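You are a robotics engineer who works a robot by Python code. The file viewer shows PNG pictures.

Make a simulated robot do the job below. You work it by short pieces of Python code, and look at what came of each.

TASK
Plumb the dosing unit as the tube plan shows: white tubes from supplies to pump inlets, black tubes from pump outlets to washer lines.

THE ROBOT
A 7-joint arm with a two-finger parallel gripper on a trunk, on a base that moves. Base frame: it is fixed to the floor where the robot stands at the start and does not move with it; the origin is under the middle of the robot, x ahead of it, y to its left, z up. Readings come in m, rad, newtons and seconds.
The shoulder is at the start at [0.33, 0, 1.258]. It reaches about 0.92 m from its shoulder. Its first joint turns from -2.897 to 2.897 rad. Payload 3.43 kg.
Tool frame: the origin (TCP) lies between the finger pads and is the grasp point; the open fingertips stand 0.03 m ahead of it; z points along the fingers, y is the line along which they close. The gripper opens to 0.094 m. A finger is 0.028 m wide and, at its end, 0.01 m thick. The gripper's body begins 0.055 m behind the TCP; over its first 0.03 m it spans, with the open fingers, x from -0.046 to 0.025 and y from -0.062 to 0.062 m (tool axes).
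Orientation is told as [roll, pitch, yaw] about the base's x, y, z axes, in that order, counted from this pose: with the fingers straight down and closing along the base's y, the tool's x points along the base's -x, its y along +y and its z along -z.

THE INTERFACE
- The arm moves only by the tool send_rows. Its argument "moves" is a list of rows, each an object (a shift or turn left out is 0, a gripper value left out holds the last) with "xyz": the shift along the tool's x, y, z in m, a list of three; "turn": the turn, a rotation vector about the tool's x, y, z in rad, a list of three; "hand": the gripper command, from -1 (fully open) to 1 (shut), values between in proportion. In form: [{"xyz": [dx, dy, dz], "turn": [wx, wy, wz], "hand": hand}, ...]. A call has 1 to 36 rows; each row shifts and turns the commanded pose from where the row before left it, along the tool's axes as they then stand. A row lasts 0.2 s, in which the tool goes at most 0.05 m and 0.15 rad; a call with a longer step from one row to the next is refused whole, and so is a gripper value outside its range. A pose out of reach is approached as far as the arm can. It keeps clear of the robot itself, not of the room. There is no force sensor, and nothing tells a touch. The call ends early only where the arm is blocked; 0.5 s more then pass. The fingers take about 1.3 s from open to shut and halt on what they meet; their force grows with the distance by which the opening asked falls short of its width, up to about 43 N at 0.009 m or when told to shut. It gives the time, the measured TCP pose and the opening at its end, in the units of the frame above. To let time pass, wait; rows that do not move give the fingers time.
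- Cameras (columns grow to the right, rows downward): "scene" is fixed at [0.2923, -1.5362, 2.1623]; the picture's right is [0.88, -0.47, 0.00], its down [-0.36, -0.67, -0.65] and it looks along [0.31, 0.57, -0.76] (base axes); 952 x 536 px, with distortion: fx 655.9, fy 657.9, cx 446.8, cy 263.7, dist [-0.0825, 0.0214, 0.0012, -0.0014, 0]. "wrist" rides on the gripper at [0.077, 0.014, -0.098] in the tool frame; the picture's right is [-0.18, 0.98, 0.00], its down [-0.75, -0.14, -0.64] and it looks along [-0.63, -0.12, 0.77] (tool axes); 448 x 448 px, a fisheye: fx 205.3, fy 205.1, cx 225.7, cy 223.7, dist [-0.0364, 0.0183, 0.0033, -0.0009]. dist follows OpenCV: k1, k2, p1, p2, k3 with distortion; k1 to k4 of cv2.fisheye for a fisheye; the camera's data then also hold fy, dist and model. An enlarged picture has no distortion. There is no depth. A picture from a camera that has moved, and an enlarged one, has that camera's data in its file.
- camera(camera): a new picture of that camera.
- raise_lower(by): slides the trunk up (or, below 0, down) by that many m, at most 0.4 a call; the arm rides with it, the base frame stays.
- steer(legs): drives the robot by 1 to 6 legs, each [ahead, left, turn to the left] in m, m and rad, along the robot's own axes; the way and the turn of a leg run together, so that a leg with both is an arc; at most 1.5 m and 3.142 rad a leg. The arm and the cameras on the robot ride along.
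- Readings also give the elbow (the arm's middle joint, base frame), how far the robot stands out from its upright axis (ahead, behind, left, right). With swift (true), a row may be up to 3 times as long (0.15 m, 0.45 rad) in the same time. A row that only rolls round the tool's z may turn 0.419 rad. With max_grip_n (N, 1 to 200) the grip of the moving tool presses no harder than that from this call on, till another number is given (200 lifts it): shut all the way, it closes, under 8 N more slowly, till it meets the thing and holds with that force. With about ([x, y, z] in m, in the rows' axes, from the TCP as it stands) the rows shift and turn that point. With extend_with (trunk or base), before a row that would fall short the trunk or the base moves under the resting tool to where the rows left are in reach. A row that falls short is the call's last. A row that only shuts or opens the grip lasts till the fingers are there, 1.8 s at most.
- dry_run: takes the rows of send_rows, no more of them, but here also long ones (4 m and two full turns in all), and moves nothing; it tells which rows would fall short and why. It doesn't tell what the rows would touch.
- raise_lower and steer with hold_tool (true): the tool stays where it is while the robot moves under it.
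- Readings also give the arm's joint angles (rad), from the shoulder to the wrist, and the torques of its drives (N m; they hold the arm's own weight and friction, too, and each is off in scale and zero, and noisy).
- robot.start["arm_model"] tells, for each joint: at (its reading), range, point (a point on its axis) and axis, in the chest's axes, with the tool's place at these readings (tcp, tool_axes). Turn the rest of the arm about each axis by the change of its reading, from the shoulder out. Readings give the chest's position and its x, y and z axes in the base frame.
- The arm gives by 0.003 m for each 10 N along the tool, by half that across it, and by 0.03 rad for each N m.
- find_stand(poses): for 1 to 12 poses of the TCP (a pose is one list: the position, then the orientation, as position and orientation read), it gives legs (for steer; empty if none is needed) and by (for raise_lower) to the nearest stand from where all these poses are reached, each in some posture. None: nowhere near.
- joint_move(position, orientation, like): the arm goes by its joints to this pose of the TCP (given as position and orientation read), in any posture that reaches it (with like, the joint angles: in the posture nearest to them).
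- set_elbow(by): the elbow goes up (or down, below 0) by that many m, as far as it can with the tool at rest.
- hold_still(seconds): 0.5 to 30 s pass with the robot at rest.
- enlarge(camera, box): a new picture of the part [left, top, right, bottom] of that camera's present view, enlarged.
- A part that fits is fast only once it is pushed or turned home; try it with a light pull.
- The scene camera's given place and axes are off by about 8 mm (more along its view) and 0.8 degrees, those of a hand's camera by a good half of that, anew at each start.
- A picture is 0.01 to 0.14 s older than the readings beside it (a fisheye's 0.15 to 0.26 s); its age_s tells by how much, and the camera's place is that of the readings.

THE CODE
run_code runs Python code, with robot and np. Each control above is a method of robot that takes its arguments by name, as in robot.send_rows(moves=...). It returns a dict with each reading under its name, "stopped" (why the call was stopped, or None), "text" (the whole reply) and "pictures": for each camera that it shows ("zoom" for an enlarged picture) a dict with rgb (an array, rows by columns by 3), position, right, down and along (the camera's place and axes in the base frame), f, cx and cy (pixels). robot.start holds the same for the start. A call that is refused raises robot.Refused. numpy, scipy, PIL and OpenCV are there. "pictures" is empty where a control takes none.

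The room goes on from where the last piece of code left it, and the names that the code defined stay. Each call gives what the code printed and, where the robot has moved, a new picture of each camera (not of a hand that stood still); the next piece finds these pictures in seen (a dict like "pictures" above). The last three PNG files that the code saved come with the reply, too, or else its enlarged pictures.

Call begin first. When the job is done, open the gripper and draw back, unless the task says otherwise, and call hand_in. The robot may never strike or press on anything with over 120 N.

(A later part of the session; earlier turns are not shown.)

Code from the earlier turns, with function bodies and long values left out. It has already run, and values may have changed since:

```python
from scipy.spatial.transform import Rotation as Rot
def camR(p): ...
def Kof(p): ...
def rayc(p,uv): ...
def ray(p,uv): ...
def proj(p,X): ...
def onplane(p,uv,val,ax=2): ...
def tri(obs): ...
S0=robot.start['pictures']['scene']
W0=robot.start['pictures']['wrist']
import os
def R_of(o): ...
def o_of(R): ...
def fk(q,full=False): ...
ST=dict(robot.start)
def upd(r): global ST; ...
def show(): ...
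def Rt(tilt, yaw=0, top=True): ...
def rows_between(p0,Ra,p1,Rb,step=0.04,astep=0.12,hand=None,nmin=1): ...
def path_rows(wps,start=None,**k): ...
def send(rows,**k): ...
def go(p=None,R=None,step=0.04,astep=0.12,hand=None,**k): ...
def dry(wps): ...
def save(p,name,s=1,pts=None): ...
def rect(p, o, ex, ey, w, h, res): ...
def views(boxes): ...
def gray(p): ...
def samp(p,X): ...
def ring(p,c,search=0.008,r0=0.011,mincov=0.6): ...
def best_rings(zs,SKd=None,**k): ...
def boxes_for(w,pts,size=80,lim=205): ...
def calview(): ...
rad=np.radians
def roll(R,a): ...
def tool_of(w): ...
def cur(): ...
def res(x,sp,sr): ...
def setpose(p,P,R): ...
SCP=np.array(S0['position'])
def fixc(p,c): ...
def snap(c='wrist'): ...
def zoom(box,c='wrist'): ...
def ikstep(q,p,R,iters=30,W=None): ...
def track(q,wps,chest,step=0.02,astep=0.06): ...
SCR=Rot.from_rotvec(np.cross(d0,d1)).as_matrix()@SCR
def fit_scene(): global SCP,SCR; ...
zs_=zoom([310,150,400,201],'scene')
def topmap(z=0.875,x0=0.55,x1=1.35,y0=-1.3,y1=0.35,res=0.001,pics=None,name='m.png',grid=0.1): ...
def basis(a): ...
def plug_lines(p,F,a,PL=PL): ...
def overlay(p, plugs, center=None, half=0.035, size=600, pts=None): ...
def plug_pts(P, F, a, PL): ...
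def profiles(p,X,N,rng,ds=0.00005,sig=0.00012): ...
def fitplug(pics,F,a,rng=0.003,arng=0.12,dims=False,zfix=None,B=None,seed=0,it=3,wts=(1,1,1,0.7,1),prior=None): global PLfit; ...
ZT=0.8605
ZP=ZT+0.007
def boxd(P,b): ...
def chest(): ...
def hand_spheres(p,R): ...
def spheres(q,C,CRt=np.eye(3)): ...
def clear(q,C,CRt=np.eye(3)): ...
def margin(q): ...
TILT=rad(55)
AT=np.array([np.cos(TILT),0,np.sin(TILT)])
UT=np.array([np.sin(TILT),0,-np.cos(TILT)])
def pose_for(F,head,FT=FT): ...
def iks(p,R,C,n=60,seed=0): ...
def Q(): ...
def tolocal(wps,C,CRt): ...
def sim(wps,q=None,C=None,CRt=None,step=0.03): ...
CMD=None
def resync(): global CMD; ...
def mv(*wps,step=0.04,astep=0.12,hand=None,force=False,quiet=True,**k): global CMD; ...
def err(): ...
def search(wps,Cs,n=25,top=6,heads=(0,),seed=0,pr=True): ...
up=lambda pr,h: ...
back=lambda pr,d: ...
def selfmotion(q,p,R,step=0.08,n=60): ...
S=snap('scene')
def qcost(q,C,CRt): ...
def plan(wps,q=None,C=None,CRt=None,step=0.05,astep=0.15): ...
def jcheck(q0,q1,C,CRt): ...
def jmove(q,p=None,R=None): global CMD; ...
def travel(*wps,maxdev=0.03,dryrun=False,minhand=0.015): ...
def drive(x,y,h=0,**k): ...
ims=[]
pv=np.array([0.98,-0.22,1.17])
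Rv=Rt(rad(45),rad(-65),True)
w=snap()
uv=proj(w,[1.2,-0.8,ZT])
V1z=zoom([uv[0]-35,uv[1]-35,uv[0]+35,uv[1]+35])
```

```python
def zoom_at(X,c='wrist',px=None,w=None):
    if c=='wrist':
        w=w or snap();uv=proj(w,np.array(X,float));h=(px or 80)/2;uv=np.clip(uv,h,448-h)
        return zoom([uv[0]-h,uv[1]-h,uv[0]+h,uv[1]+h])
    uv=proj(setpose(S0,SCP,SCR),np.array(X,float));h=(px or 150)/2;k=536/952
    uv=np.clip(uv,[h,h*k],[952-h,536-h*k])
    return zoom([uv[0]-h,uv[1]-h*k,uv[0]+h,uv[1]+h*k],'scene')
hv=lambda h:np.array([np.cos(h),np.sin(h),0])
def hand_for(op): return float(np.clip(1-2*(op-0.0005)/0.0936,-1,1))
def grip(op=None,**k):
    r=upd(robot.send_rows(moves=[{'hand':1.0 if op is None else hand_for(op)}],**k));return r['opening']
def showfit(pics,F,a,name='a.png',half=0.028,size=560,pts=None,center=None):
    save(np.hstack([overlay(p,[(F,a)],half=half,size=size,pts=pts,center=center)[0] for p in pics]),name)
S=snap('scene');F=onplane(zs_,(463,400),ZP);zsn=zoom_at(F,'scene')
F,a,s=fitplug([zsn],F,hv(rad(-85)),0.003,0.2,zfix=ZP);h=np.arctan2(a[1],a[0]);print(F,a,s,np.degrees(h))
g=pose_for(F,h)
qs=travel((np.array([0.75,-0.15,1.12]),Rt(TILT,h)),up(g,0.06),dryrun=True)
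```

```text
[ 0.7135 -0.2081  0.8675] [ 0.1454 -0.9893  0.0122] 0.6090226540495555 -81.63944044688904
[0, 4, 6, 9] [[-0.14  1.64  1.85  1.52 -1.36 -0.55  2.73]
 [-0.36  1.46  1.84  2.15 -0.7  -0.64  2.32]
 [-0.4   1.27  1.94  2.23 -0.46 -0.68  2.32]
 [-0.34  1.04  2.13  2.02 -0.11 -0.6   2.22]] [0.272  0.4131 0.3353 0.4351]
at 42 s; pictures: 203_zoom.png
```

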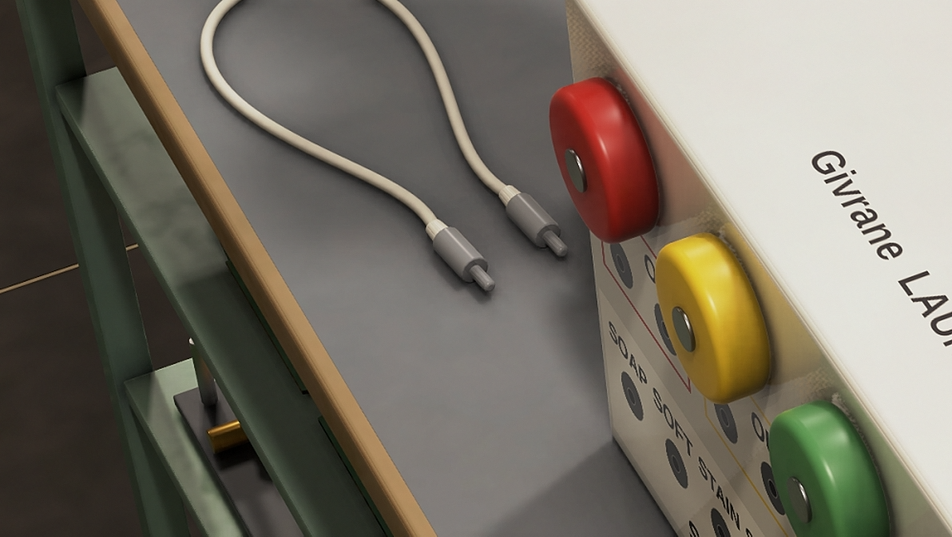

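```python
grip(0.026)
travel((np.array([0.75,-0.15,1.12]),Rt(TILT,h)),up(g,0.08))
mv(up(g,0.03),step=0.02);show();print(err())
zw=zoom_at(F);zs_=zoom_at(F,'scene')
F1,a1,s=fitplug([zw],F,a,0.003,0.1);print(F1,a1,s)
F2,a2,s=fitplug([zw,zs_],F,a,0.003,0.1,dims=True);print(F2,a2,s,PLfit)
p,R=cur();op=ST['opening']
tips=[p+R@np.array([x,y,0.03]) for x in (-0.014,0.014) for y in (-op/2,op/2,-op/2-0.01,op/2+0.01)]
showfit([zw,zs_],F2,a2,half=0.045,size=750,pts=tips,center=F+[0,0,0.015])
```

```text
t 49.1 p [0.709, -0.1732, 0.9219] o [-0.001, 0.96, 1.72] open 0.0256 
 q [-0.339, 0.993, 2.161, 1.948, -0.045, -0.56, 2.196] elbow [0.7982, 0.275, 1.182] base [0.1717, 0.2011, 0.007] chest [0.5023, 0.2035, 1.4029]
(array([0.001 , 0.0001, 0.0004]), array([ 0.0029, -0.0011,  0.0047]))
[ 0.7157 -0.2067  0.867 ] [ 0.079  -0.9967  0.0165] 0.3838721349069091
[ 0.7139 -0.2073  0.8664] [ 0.1364 -0.9898  0.0414] 0.46578755036675773 {'Ls': np.float64(0.013428425736237476), 'rs': np.float64(0.002926011326581695), 'Lb': np.float64(0.026912349113728164), 'rb': np.float64(0.006878486348444198)}
at 49 s; pictures: scene, wrist, a.png
```

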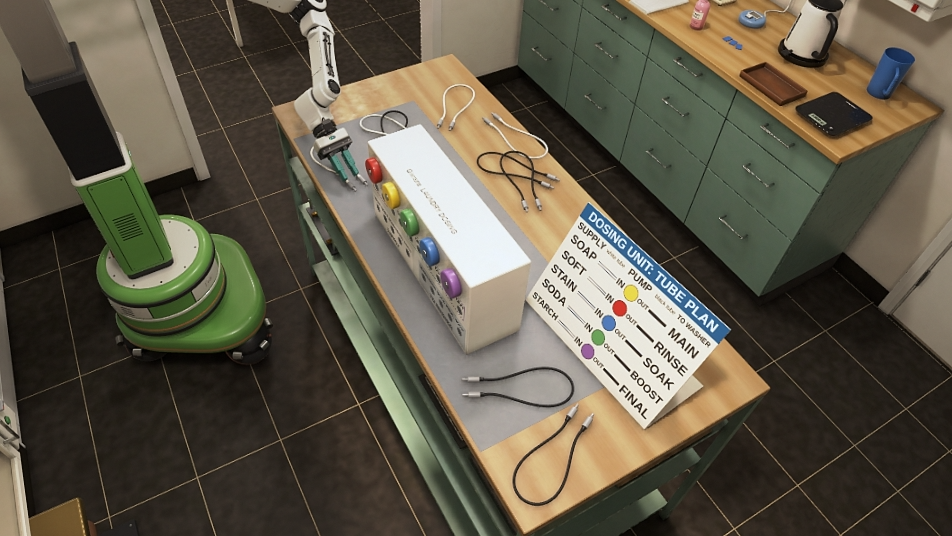

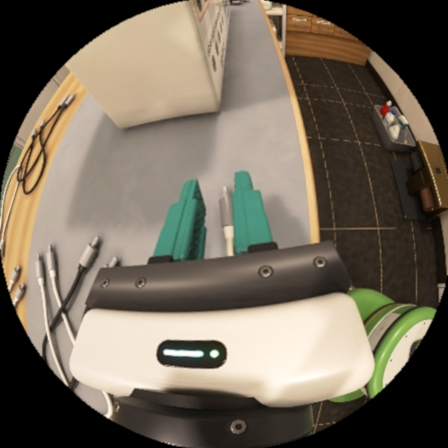

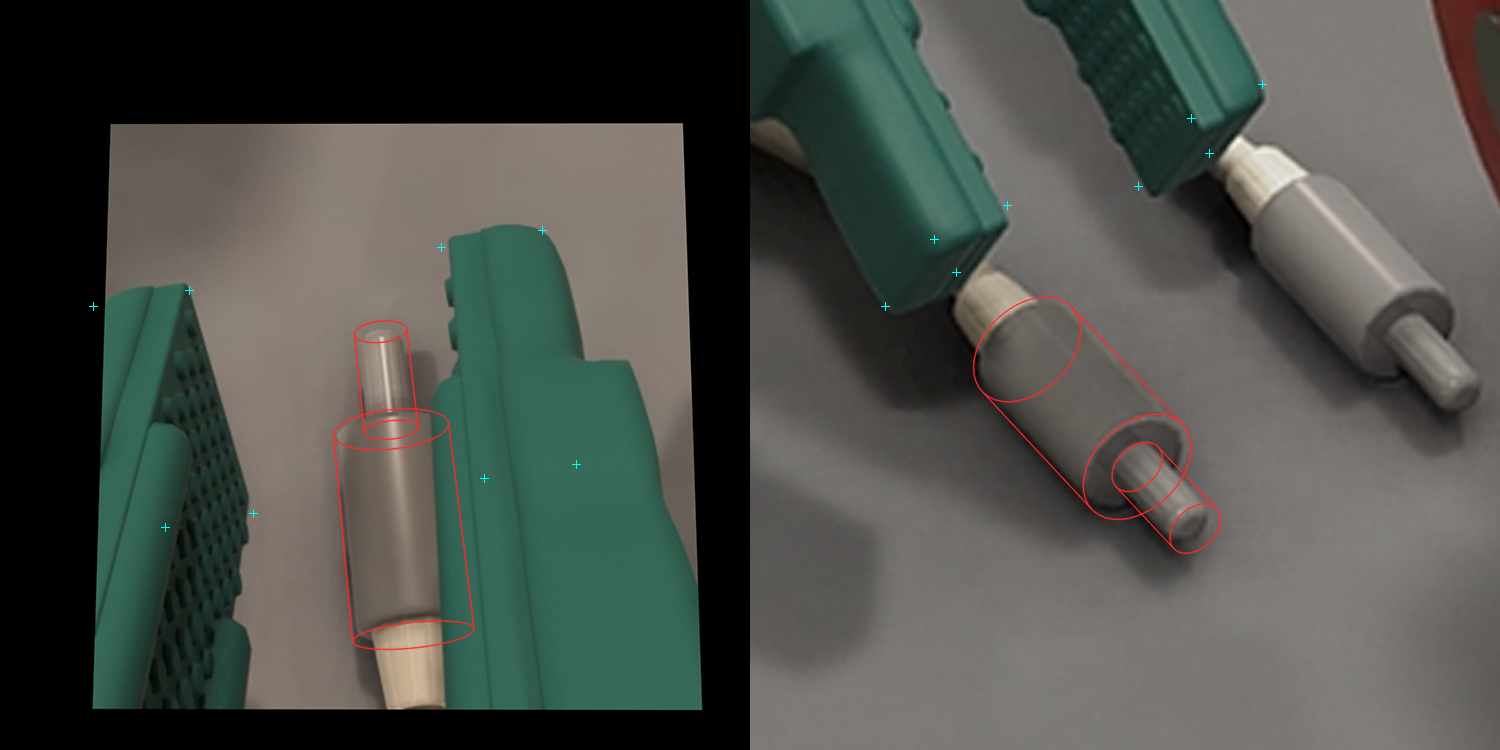

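```python
ZP=0.867;ZT=0.860
FT=np.array([-0.014,0,0.0315])+0.0185*AT+0.0058*UT
def settle(target,n=3,tol=0.0006,step=0.02):
    # go to the target and correct the commanded pose by what the camera's place reads
    mv(target,step=step)
    for i in range(n):
        p,R=cur();e=target[0]-p;w=Rot.from_matrix(target[1]@R.T).as_rotvec()
        if np.linalg.norm(e)<tol and np.linalg.norm(w)<0.008: break
        mv((CMD[0]+e*0.8,Rot.from_rotvec(w*0.7).as_matrix()@CMD[1]))
    p,R=cur();return p-target[0],Rot.from_matrix(R@target[1].T).as_rotvec()
F=np.array([0.7143,-0.2075,ZP]);h=np.arctan2(-0.99,0.138);g=pose_for(F,h,FT)
print(settle(up(g,0.012)));print(ST['joint torques'])
mv((CMD[0]-[0,0,0.012],None),step=0.006);print(cur()[0]-g[0],ST['joint torques'])
zw=zoom_at(F);zs_=zoom_at(F,'scene');im1=np.hstack([overlay(p,[(F,hv(h))],half=0.03,size=500)[0] for p in (zw,zs_)])
print(grip());print(cur()[0]-g[0],ST['joint torques'])
zw=zoom_at(F);zs_=zoom_at(F,'scene');im2=np.hstack([overlay(p,[(F,hv(h))],half=0.03,size=500)[0] for p in (zw,zs_)])
save(np.vstack([im1,im2]),'a.png')
```

```text
(array([ 0.0007,  0.0002, -0.0004]), array([ 0.0012, -0.0003,  0.0014]))
[0.54, 12.34, -7.26, 5.8, -0.43, 0.49, 0.1]
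[-0.0001  0.0011 -0.0001] [-0.37, 11.92, -6.97, 6.2, -0.27, 0.46, 0.08]
0.0123
[ 0.0001  0.0011 -0.0005] [-0.36, 11.91, -6.58, 6.47, -0.34, 0.41, 0.11]
at 53 s; pictures: scene, wrist, a.png
```

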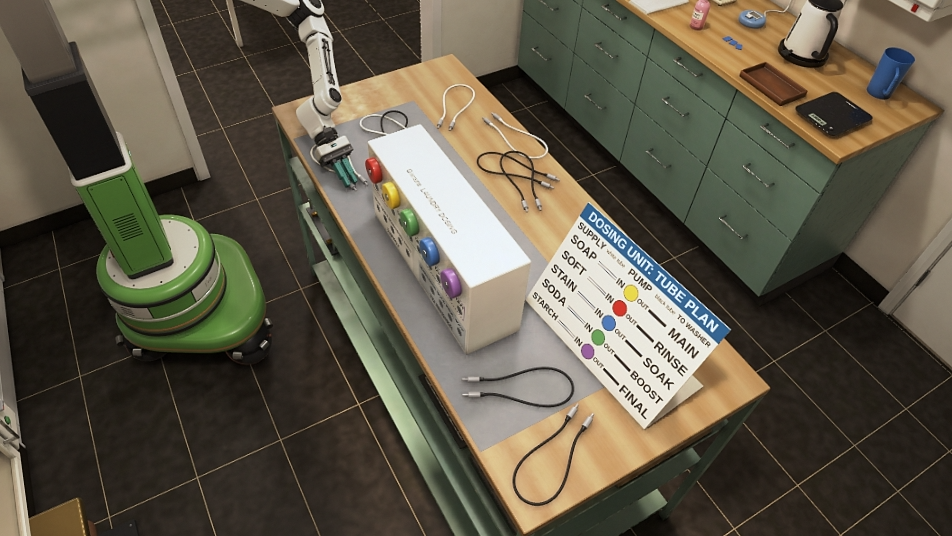

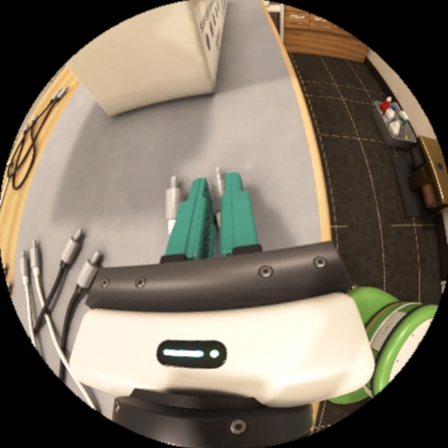

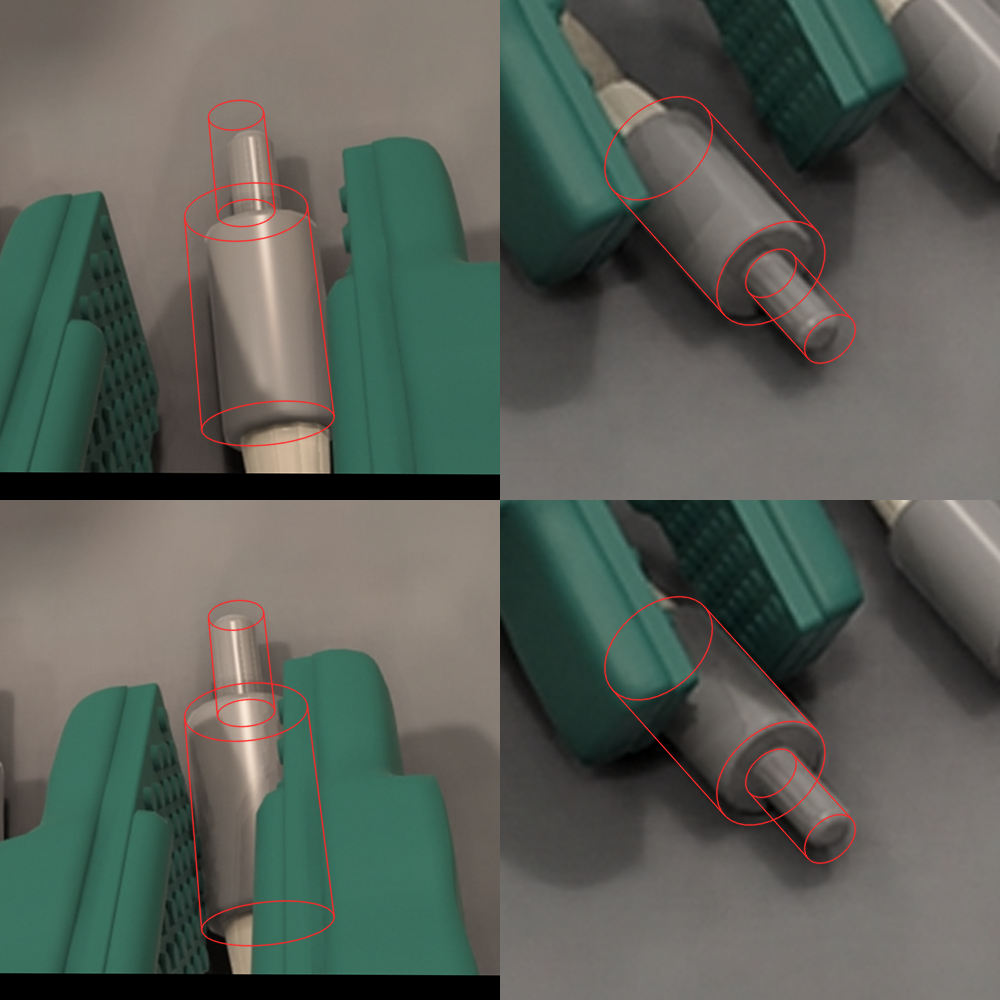

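```python
def still(t=0.5): return upd(robot.hold_still(seconds=t))
mv(up(g,0.12),step=0.02);still()
z1=zoom([260,60,460,200],'scene')
mv(up(g,0.28),step=0.02);still()
z2=zoom([260,60,460,200],'scene');save(z1,'a.png');save(z2,'b.png');show()
```

```text
t 58.4 p [0.7111, -0.1703, 1.1727] o [-0.002, 0.962, 1.712] open 0.0123 
 q [-0.274, 1.449, 1.742, 2.382, -0.611, -0.864, 2.157] elbow [0.8661, 0.2688, 1.3512] base [0.1717, 0.2011, 0.007] chest [0.5037, 0.2041, 1.402]
at 59 s; pictures: scene, wrist, a.png, b.png
```

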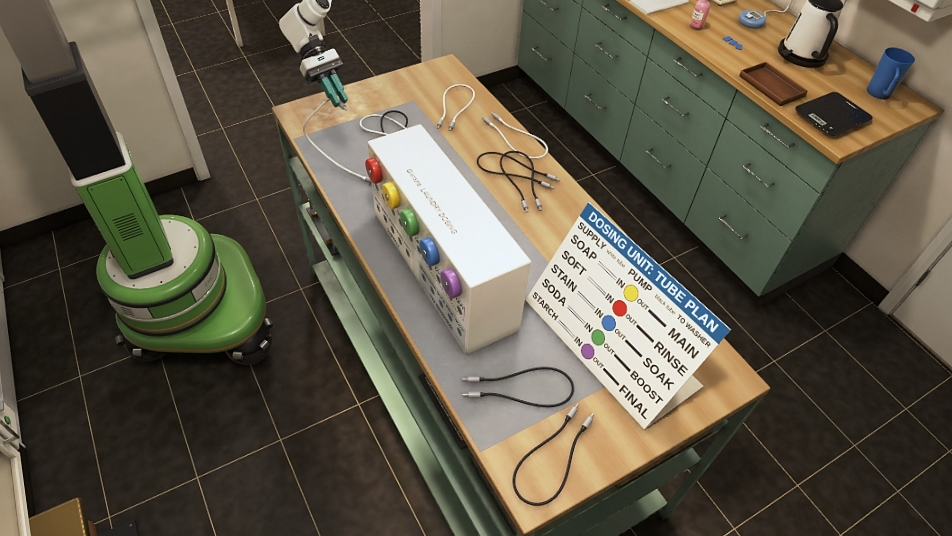

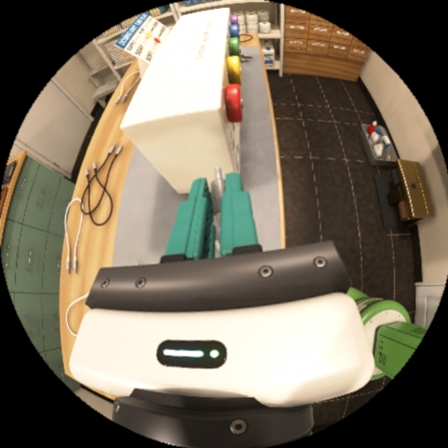

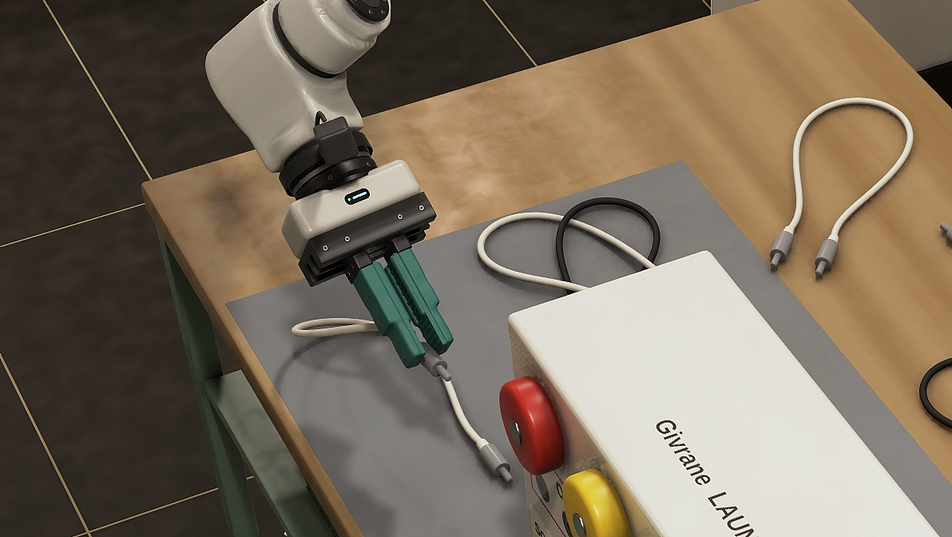

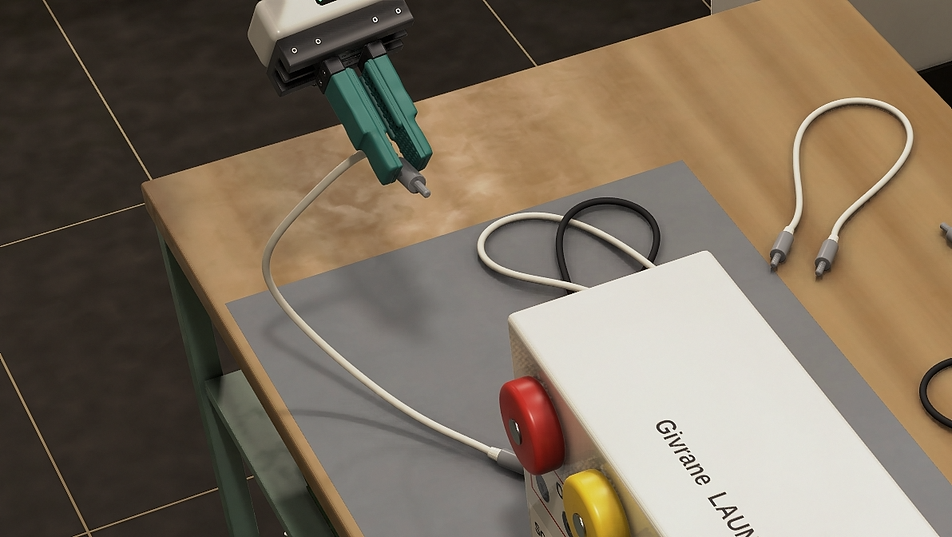

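```python
upd(robot.steer(legs=[[-0.1,0.05,0]],hold_tool=True));resync();show()
mv(up(g,0.38),step=0.02);still(1.5);show()
z1=zoom([240,20,460,200],'scene');save(z1,'a.png')
```

```text
t 64.8 p [0.7122, -0.1716, 1.1714] o [-0.001, 0.962, 1.71] open 0.0123 
 q [-0.197, 1.613, 1.819, 2.009, -0.82, -0.504, 2.297] elbow [0.7753, 0.2932, 1.4125] base [0.0744, 0.2535, 0.001] chest [0.4047, 0.2539, 1.4036]
t 68.5 p [0.7078, -0.172, 1.2723] o [-0.001, 0.962, 1.71] open 0.0123 
 q [-0.218, 1.899, 1.723, 2.044, -1.136, -0.447, 2.33] elbow [0.7585, 0.2925, 1.5107] base [0.0745, 0.2534, 0.001] chest [0.4045, 0.2534, 1.3959]
at 69 s; pictures: scene, wrist, a.png
```

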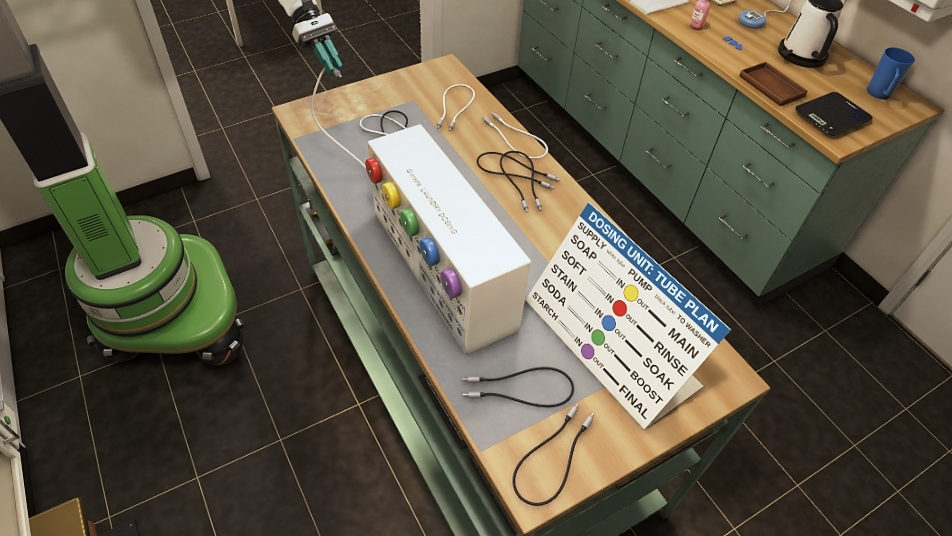

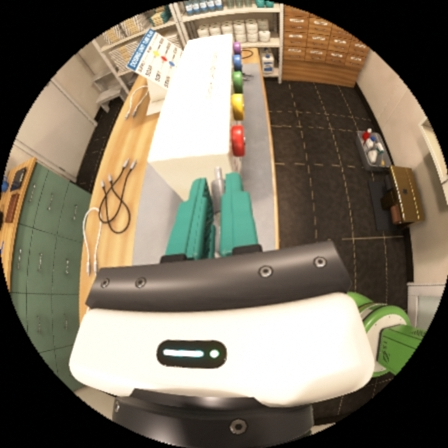

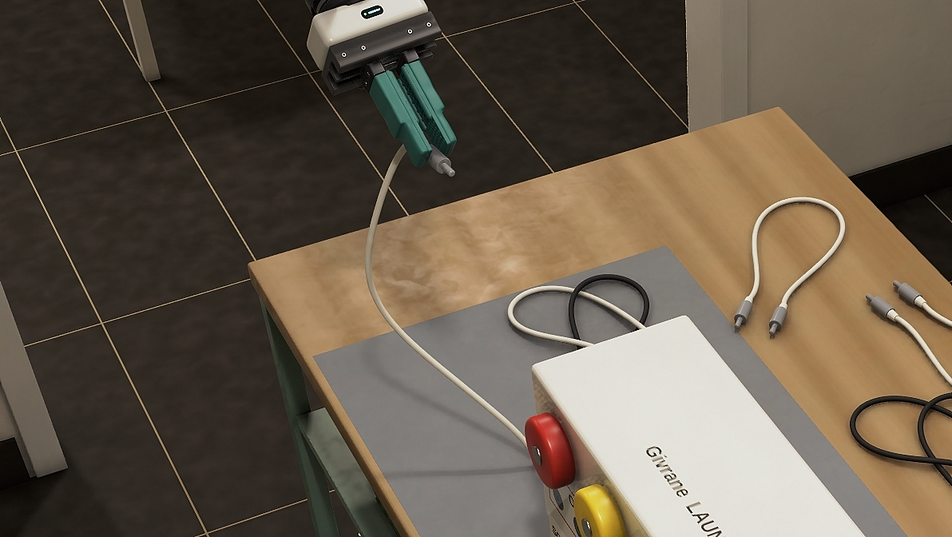

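```python
t1=pose_for([0.74,-0.2,1.35],rad(-70),FT);t2=pose_for([0.9,-0.02,1.35],rad(-10),FT)
qs=travel(t1,t2,dryrun=True)
```

```text
[0, 4, 10] [[-0.22  1.9   1.72  2.04 -1.14 -0.45  2.33]
 [-0.24  1.58  1.18  2.07 -1.1  -1.21  2.34]
 [-0.34  1.78  1.29  2.03 -0.92 -1.65  1.7 ]] [0.2652 0.5002 0.3551]
at 69 s; pictures: none, as the robot has not moved
```

```python
travel(t1,t2);still(2);show()
z1=zoom([280,0,520,180],'scene');save(z1,'a.png')
still(0.5);z2=zoom([280,0,520,180],'scene')
p,R=cur();Fh=p+R@FT;ah=R@AT
im=rect(z2,Fh+ah*0.15+np.array([0,0,0.05]),-ah,[0,0,-1],0.45,0.6,0.0007)[:,::-1]
save(im,'b.png');print(np.abs(z1['rgb'].astype(int)-z2['rgb']).max())
```

```text
t 74.9 p [0.8645, -0.0125, 1.3725] o [-0.008, 0.961, 2.961] open 0.0123 
 q [-0.34, 1.758, 1.283, 2.04, -0.901, -1.67, 1.709] elbow [0.7568, 0.3421, 1.4793] base [0.0745, 0.2534, 0.001] chest [0.4056, 0.2538, 1.3988]
190
at 77 s; pictures: scene, wrist, a.png, b.png
```

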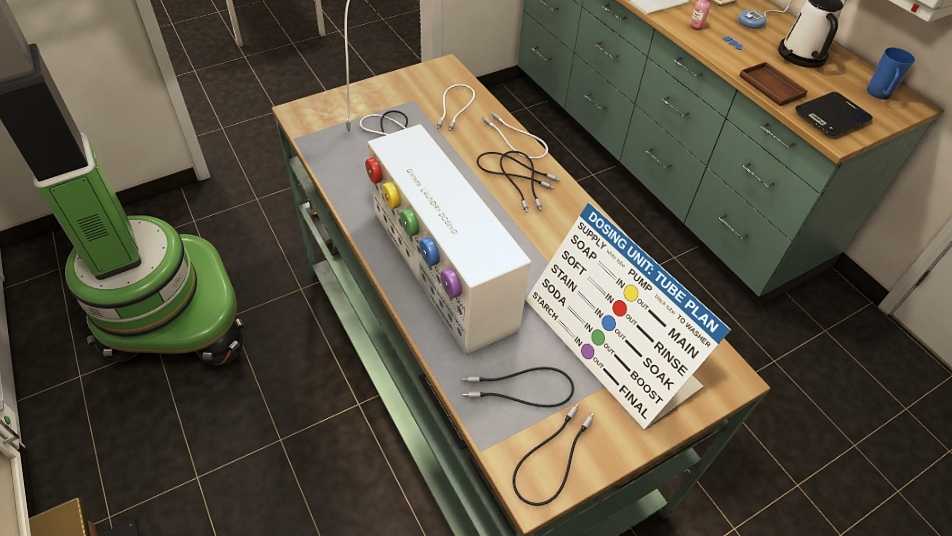

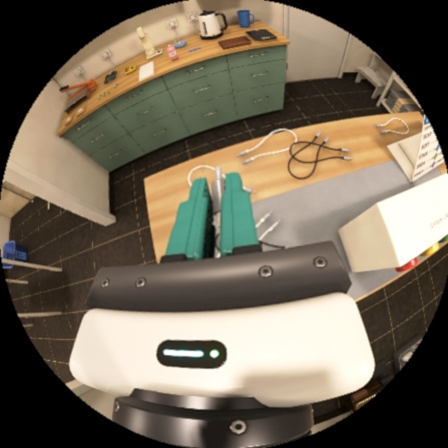

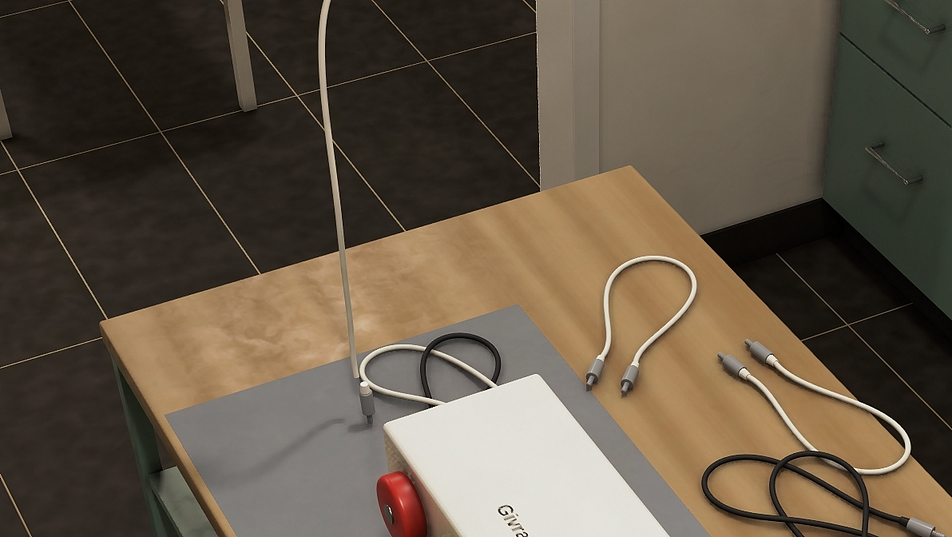

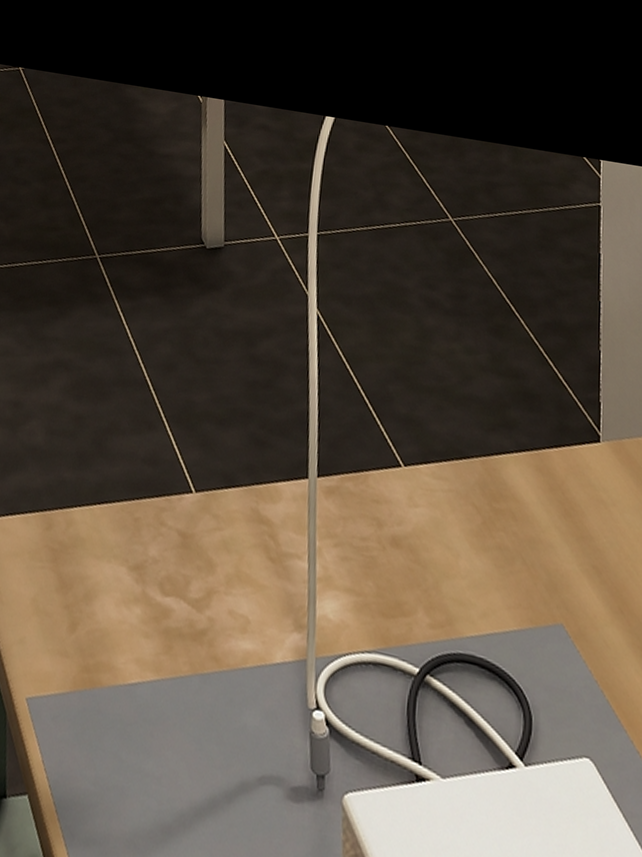

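```python
ims=[]
for i in range(4):
    still(1.0);ims.append(zoom([315,100,395,145],'scene')['rgb'][:,200:650])
save(np.hstack(ims[:3]),'a.png')
```

```text
at 85 s; pictures: scene, wrist, a.png
```

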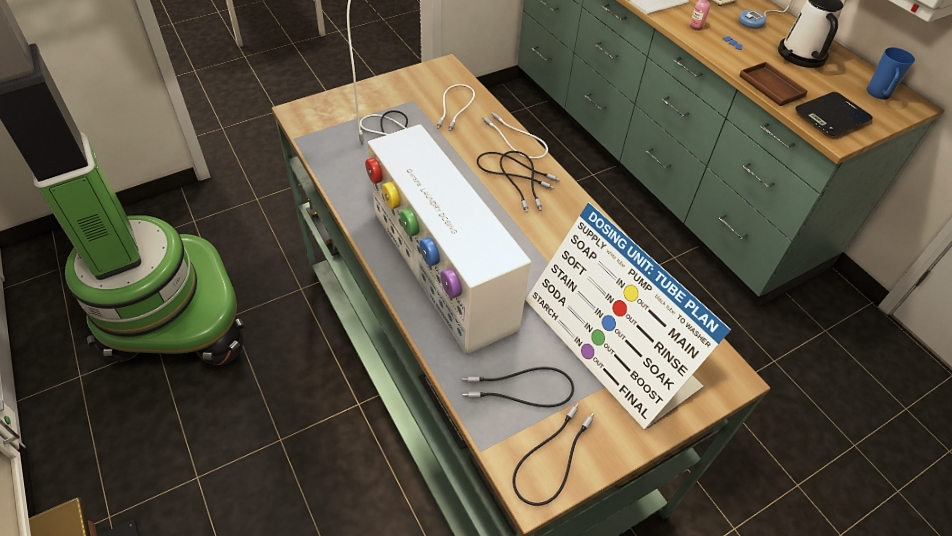

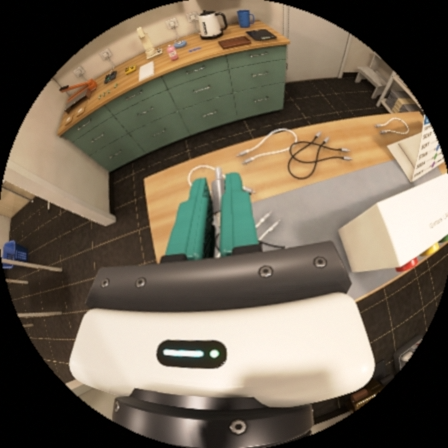

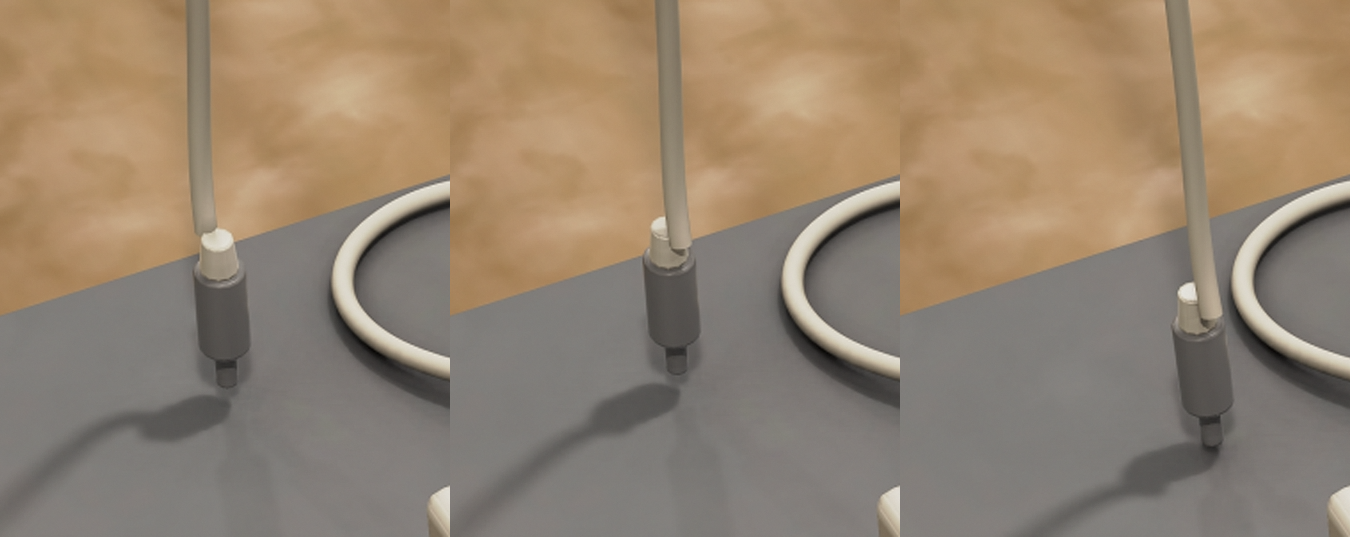

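```python
def leg_to(b0,b1):
    d=Rot.from_euler('z',-b0[2]).apply([b1[0]-b0[0],b1[1]-b0[1],0])[:2];t=b1[2]-b0[2]
    if abs(t)<1e-4: return np.r_[d,t]
    V=np.array([[np.sin(t),-(1-np.cos(t))],[1-np.cos(t),np.sin(t)]])/t
    return np.r_[np.linalg.solve(V,d),t]
def leg_pose(b0,leg,s):
    t=leg[2]*s;d=leg[:2]*s
    if abs(t)>1e-4: d=np.array([[np.sin(t),-(1-np.cos(t))],[1-np.cos(t),np.sin(t)]])/t@d
    return np.r_[np.array(b0[:2])+Rot.from_euler('z',b0[2]).apply([*d,0])[:2],b0[2]+t]
def chest_of(b,z): return np.array([b[0]+0.3307*np.cos(b[2]),b[1]+0.3307*np.sin(b[2]),z]),Rot.from_euler('z',b[2]).as_matrix()
def B(): return np.array(ST['robot x, y, heading'])
def simbase(b0,b1,z0,q,tool,z1=None,hold=True):
    leg=leg_to(b0,b1);z1=z0 if z1 is None else z1;n=int(max(2,np.linalg.norm(leg[:2])/0.03,abs(leg[2])/0.06,abs(z1-z0)/0.03))+1;qs=[np.array(q)];cl=[];worst=0;xs=[]
    for s in np.linspace(0,1,n):
        b=leg_pose(b0,leg,s);C,CRt=chest_of(b,z0+(z1-z0)*s);xs.append(b[0])
        if hold: q,e=ikstep(q,*tolocal([tool],C,CRt)[0]);worst=max(worst,e)
        qs.append(q);cl.append(clear(q,C,CRt))
    qs=np.array(qs);cl=np.min(cl,0)
    return dict(ok=worst<1e-3,margin=round(float(margin(qs).min()),3),arm=round(float(cl[0]),3),hand=round(float(cl[1]),3),jump=round(float(np.abs(np.diff(qs,axis=0)).max()),2),bx=(round(min(xs),2),round(max(xs),2)),q=qs[-1])
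def good(s): return s['ok'] and s['margin']>0.05 and s['arm']>0.02 and s['hand']>0.01 and s['jump']<0.4
def base(b1,hold=True):
    b1=np.array(b1,float);s=simbase(B(),b1,ST['chest position'][2],Q(),CMD,hold=hold)
    if not good(s): raise RuntimeError('unsafe base move %s'%s)
    r=upd(robot.steer(legs=[[float(a) for a in leg_to(B(),b1)]],hold_tool=hold));resync()
    if r.get('stopped'): raise RuntimeError(r['text'])
    if np.abs(B()-b1).max()>0.04: print('base landed',B(),'for',b1)
def trunk(z1,hold=True):
    z0=ST['chest position'][2];s=simbase(B(),B(),z0,Q(),CMD,z1,hold)
    if not good(s): raise RuntimeError('unsafe trunk move %s'%s)
    r=upd(robot.raise_lower(by=float(z1-z0),hold_tool=hold));resync()
    if r.get('stopped'): raise RuntimeError(r['text'])
def script(steps,run=False,state=None):
    # steps: ('t',pose,...) tool travel, ('m',pose,...) straight rows, ('b',[x,y,h]) base under the held tool, ('r',[x,y,h]) ride, ('z',z) trunk under the held tool, ('Z',z) trunk with the tool
    b,z,q,tool=state or (B(),ST['chest position'][2],Q(),CMD);ok=True
    for st in steps:
        C,CRt=chest_of(b,z)
        if st[0]=='t':
            qs=plan(st[1:],q,C,CRt)
            if qs is None: print('no plan',st[1][0]);return None
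            cl=np.min([clear(a,C,CRt) for a in qs],0);s=dict(ok=True,margin=round(float(margin(qs[1:]).min()),3),arm=round(float(cl[0]),3),hand=round(float(cl[1]),3),jump=0,q=qs[-1]);tool=st[-1]
        elif st[0]=='m': s,_=sim(st[1:],q,C,CRt);tool=st[-1]
        else:
            b1=np.array(st[1],float) if st[0] in 'br' else b;z1=st[1] if st[0] in 'zZ' else z
            s=simbase(b,b1,z,q,tool,z1,st[0] in 'bz');b,z=b1,z1
            if st[0] in 'rZ': C,CRt=chest_of(b,z);p,R=fk(q);tool=(CRt@p+C,CRt@R)
        q=s['q'];ok&=bool(good(s))
        if not run or not good(s): print(st[0],'' if good(s) else 'BAD',{k:(np.round(v,2) if k=='q' else v) for k,v in s.items()})
    if run and ok:
        for st in steps:
            if st[0]=='t': travel(*st[1:])
            elif st[0]=='m': mv(*st[1:])
            elif st[0] in 'br': base(st[1],st[0]=='b')
            else: trunk(st[1],st[0]=='z')
    elif run: raise RuntimeError('script not safe')
    return b,z,q,tool
PF=lambda x,y,z,h=0:pose_for([x,y,z],rad(h),FT)
steps=[('t',PF(0.88,-0.05,1.39,-10)),('b',[0.0,0.3,rad(-35)]),('t',PF(0.75,-0.15,1.39,-15)),('b',[0.05,0.3,rad(-70)]),('t',PF(0.62,-0.3,1.39,-15),PF(0.6,-0.36,1.1,-10),PF(0.6,-0.36,0.98,0)),
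       ('b',[0.13,-0.1,rad(-90)]),('m',PF(0.69,-0.36,0.917)),('m',PF(0.726,-0.36,0.917))]
script(steps);
```

```text
t  {'ok': True, 'margin': 0.298, 'arm': 0.427, 'hand': 0.363, 'jump': 0, 'q': array([-0.25,  1.87,  1.26,  1.97, -1.  , -1.7 ,  1.67])}
b  {'ok': np.True_, 'margin': 0.298, 'arm': 0.439, 'hand': 0.374, 'jump': 0.12, 'bx': (np.float64(-0.0), np.float64(0.07)), 'q': array([-1.23,  1.7 ,  1.19,  1.82, -0.97, -1.4 ,  2.13])}
t  {'ok': True, 'margin': 0.369, 'arm': 0.414, 'hand': 0.338, 'jump': 0, 'q': array([-1.03,  1.78,  1.16,  2.08, -1.  , -1.64,  1.81])}
b  {'ok': np.True_, 'margin': 0.369, 'arm': 0.414, 'hand': 0.338, 'jump': 0.11, 'bx': (np.float64(0.0), np.float64(0.05)), 'q': array([-1.93,  1.6 ,  1.09,  1.92, -1.  , -1.41,  2.26])}
t  {'ok': True, 'margin': 0.331, 'arm': 0.22, 'hand': 0.154, 'jump': 0, 'q': array([-1.03,  1.38,  2.04,  1.69, -0.46, -1.63,  0.98])}
b BAD {'ok': np.True_, 'margin': 0.006, 'arm': 0.215, 'hand': 0.154, 'jump': 0.16, 'bx': (np.float64(0.05), np.float64(0.13)), 'q': array([-2.31,  1.7 ,  2.56,  2.22,  0.11, -1.21,  0.8 ])}
m BAD {'ok': np.True_, 'margin': 0.011, 'arm': 0.135, 'hand': 0.061, 'jump': 0.11, 'q': array([-2.2 ,  1.57,  2.55,  1.83,  0.09, -0.99,  0.78])}
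m BAD {'ok': np.True_, 'margin': 0.019, 'arm': 0.099, 'hand': 0.025, 'jump': 0.06, 'q': array([-2.16,  1.57,  2.53,  1.71,  0.06, -0.89,  0.78])}
at 85 s; pictures: none, as the robot has not moved
```

```python
steps=[('t',PF(0.88,-0.05,1.39,-10)),('b',[0.0,0.3,rad(-35)]),('t',PF(0.75,-0.15,1.39,-15)),('b',[0.05,0.3,rad(-70)]),('t',PF(0.62,-0.3,1.39,-15),PF(0.6,-0.36,1.1,-10),PF(0.6,-0.36,0.98,0)),
       ('b',[0.1,0.1,rad(-85)]),('t',PF(0.61,-0.36,0.95,0)),('z',1.3),('t',PF(0.62,-0.36,0.93,0)),('m',PF(0.69,-0.36,0.917)),('m',PF(0.726,-0.36,0.917))]
script(steps);
script(steps[:2],True);show();print(err())
```

```text
t  {'ok': True, 'margin': 0.298, 'arm': 0.427, 'hand': 0.363, 'jump': 0, 'q': array([-0.25,  1.87,  1.26,  1.97, -1.  , -1.7 ,  1.67])}
b  {'ok': np.True_, 'margin': 0.298, 'arm': 0.439, 'hand': 0.374, 'jump': 0.12, 'bx': (np.float64(-0.0), np.float64(0.07)), 'q': array([-1.23,  1.7 ,  1.19,  1.82, -0.97, -1.4 ,  2.13])}
t  {'ok': True, 'margin': 0.369, 'arm': 0.414, 'hand': 0.338, 'jump': 0, 'q': array([-1.03,  1.78,  1.16,  2.08, -1.  , -1.64,  1.81])}
b  {'ok': np.True_, 'margin': 0.369, 'arm': 0.414, 'hand': 0.338, 'jump': 0.11, 'bx': (np.float64(0.0), np.float64(0.05)), 'q': array([-1.93,  1.6 ,  1.09,  1.92, -1.  , -1.41,  2.26])}
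t  {'ok': True, 'margin': 0.331, 'arm': 0.22, 'hand': 0.154, 'jump': 0, 'q': array([-1.03,  1.38,  2.04,  1.69, -0.46, -1.63,  0.98])}
b  {'ok': np.True_, 'margin': 0.191, 'arm': 0.218, 'hand': 0.154, 'jump': 0.12, 'bx': (np.float64(0.05), np.float64(0.1)), 'q': array([-1.71,  1.59,  2.37,  2.09, -0.28, -1.48,  0.77])}
t  {'ok': True, 'margin': 0.468, 'arm': 0.209, 'hand': 0.141, 'jump': 0, 'q': array([-2.1 ,  1.19,  2.1 ,  2.05, -0.01, -1.46,  1.35])}
z  {'ok': np.True_, 'margin': 0.336, 'arm': 0.209, 'hand': 0.141, 'jump': 0.07, 'bx': (np.float64(0.1), np.float64(0.1)), 'q': array([-2.13,  1.33,  1.93,  2.23, -0.2 , -1.57,  1.42])}
t  {'ok': True, 'margin': 0.394, 'arm': 0.197, 'hand': 0.131, 'jump': 0, 'q': array([-2.12,  1.31,  1.96,  2.17, -0.17, -1.52,  1.42])}
m  {'ok': np.True_, 'margin': 0.394, 'arm': 0.126, 'hand': 0.061, 'jump': 0.08, 'q': array([-2.09,  1.32,  1.92,  1.94, -0.21, -1.33,  1.47])}
m  {'ok': np.True_, 'margin': 0.622, 'arm': 0.09, 'hand': 0.025, 'jump': 0.06, 'q': array([-2.06,  1.33,  1.89,  1.83, -0.25, -1.24,  1.51])}
base landed [ 0.0436  0.2638 -0.215 ] for [ 0.      0.3    -0.6109]
t 92.8 p [0.8444, -0.0434, 1.4144] o [-0.002, 0.959, 2.967] open 0.0123 
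 q [-0.654, 1.796, 1.192, 2.0, -0.986, -1.63, 1.82] elbow [0.7048, 0.3153, 1.4894] base [0.0436, 0.2638, -0.215] chest [0.3673, 0.1932, 1.3964]
(array([ 0.0001,  0.0001, -0.    ]), array([0.    , 0.0001, 0.0003]))
at 94 s; pictures: scene, wrist
```

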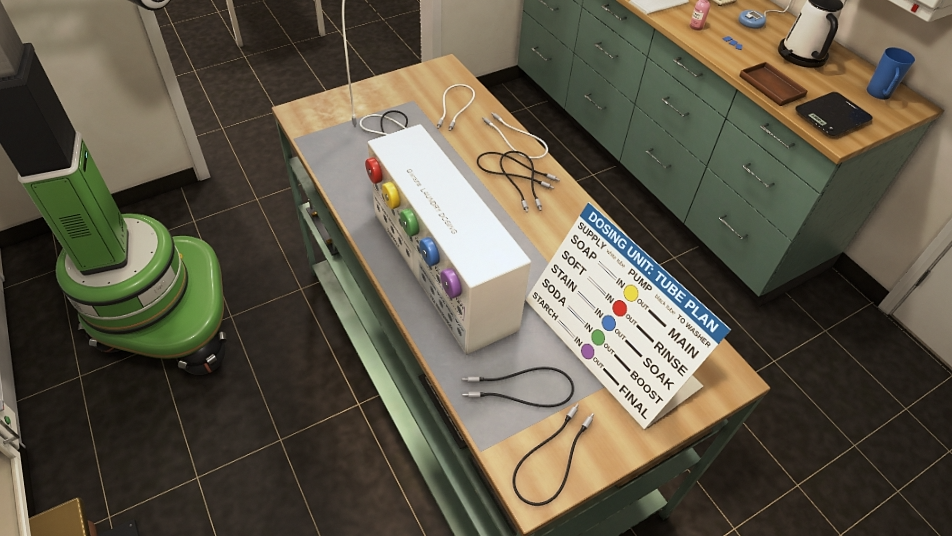

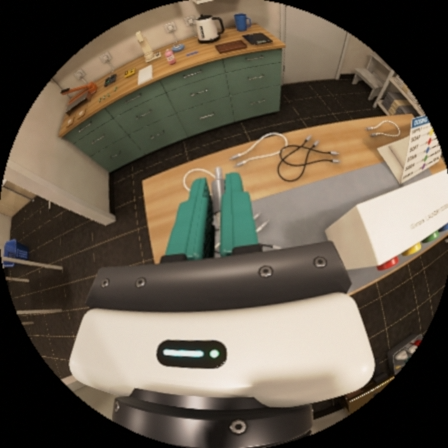

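```python
r=upd(robot.steer(legs=[[float(a) for a in leg_to(B(),[0.0,0.3,rad(-35)])]],hold_tool=True));print(r['text']);resync()
```

```text
time_s: 98.7
position: [0.844, -0.0433, 1.4143]
orientation: [0.0, 0.959, 2.965]
opening: 0.0123
joint angles: [-0.714, 1.782, 1.183, 1.997, -0.984, -1.613, 1.85]
joint torques: [-0.57, 18.0, -9.13, -1.86, 0.27, 0.18, 0.12]
elbow: [0.6964, 0.3162, 1.4854]
trunk travel left (down, up): [-0.591, 0.019]
robot x, y, heading: [0.0411, 0.2675, -0.244]
stands out: [0.888, 0.45, 0.319, 0.329]
chest position: [0.3609, 0.1837, 1.3951]
chest axes: [[0.9693, -0.246, -0.0002], [0.246, 0.9693, -0.0001], [0.0002, 0.0001, 1.0]]
cut short: leg 1
at 99 s; pictures: scene, wrist
```

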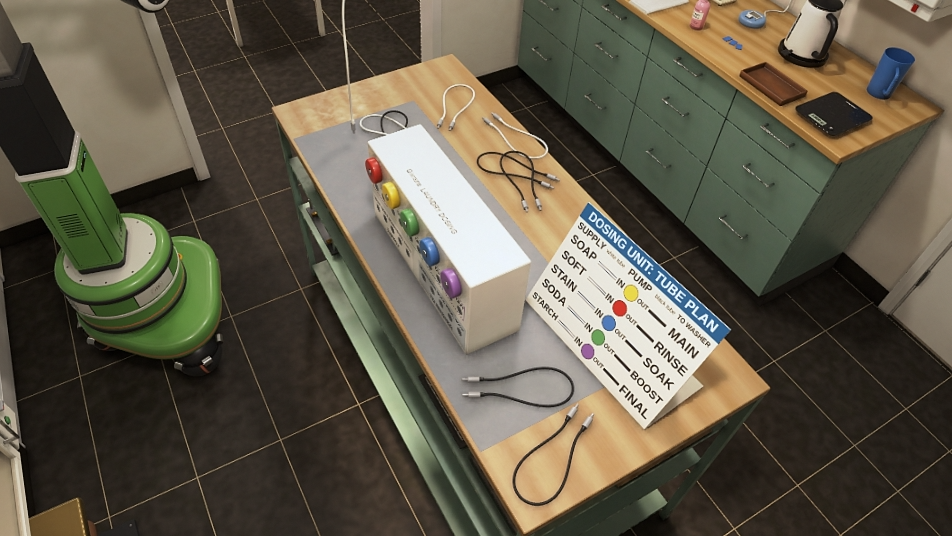

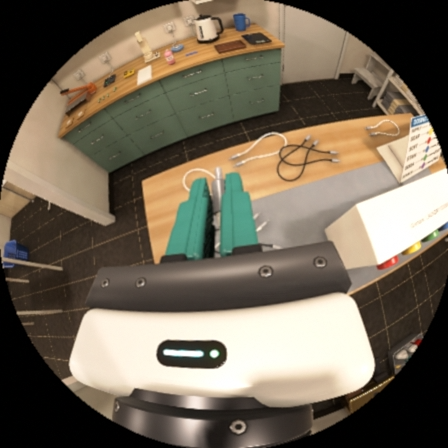

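```python
script([('t',PF(0.72,-0.2,1.39,-60),PF(0.6,-0.3,1.39,-90))],True);still()
w=snap();save(w,'a.png',3);show()
```

```text
t 106.7 p [0.6002, -0.2638, 1.4137] o [0.001, 0.961, 1.572] open 0.0123 
 q [-0.353, 1.614, 1.155, 1.984, -1.447, -1.028, 2.747] elbow [0.7306, 0.1905, 1.4276] base [0.0411, 0.2674, -0.244] chest [0.3608, 0.1848, 1.3964]
at 107 s; pictures: scene, wrist, a.png
```

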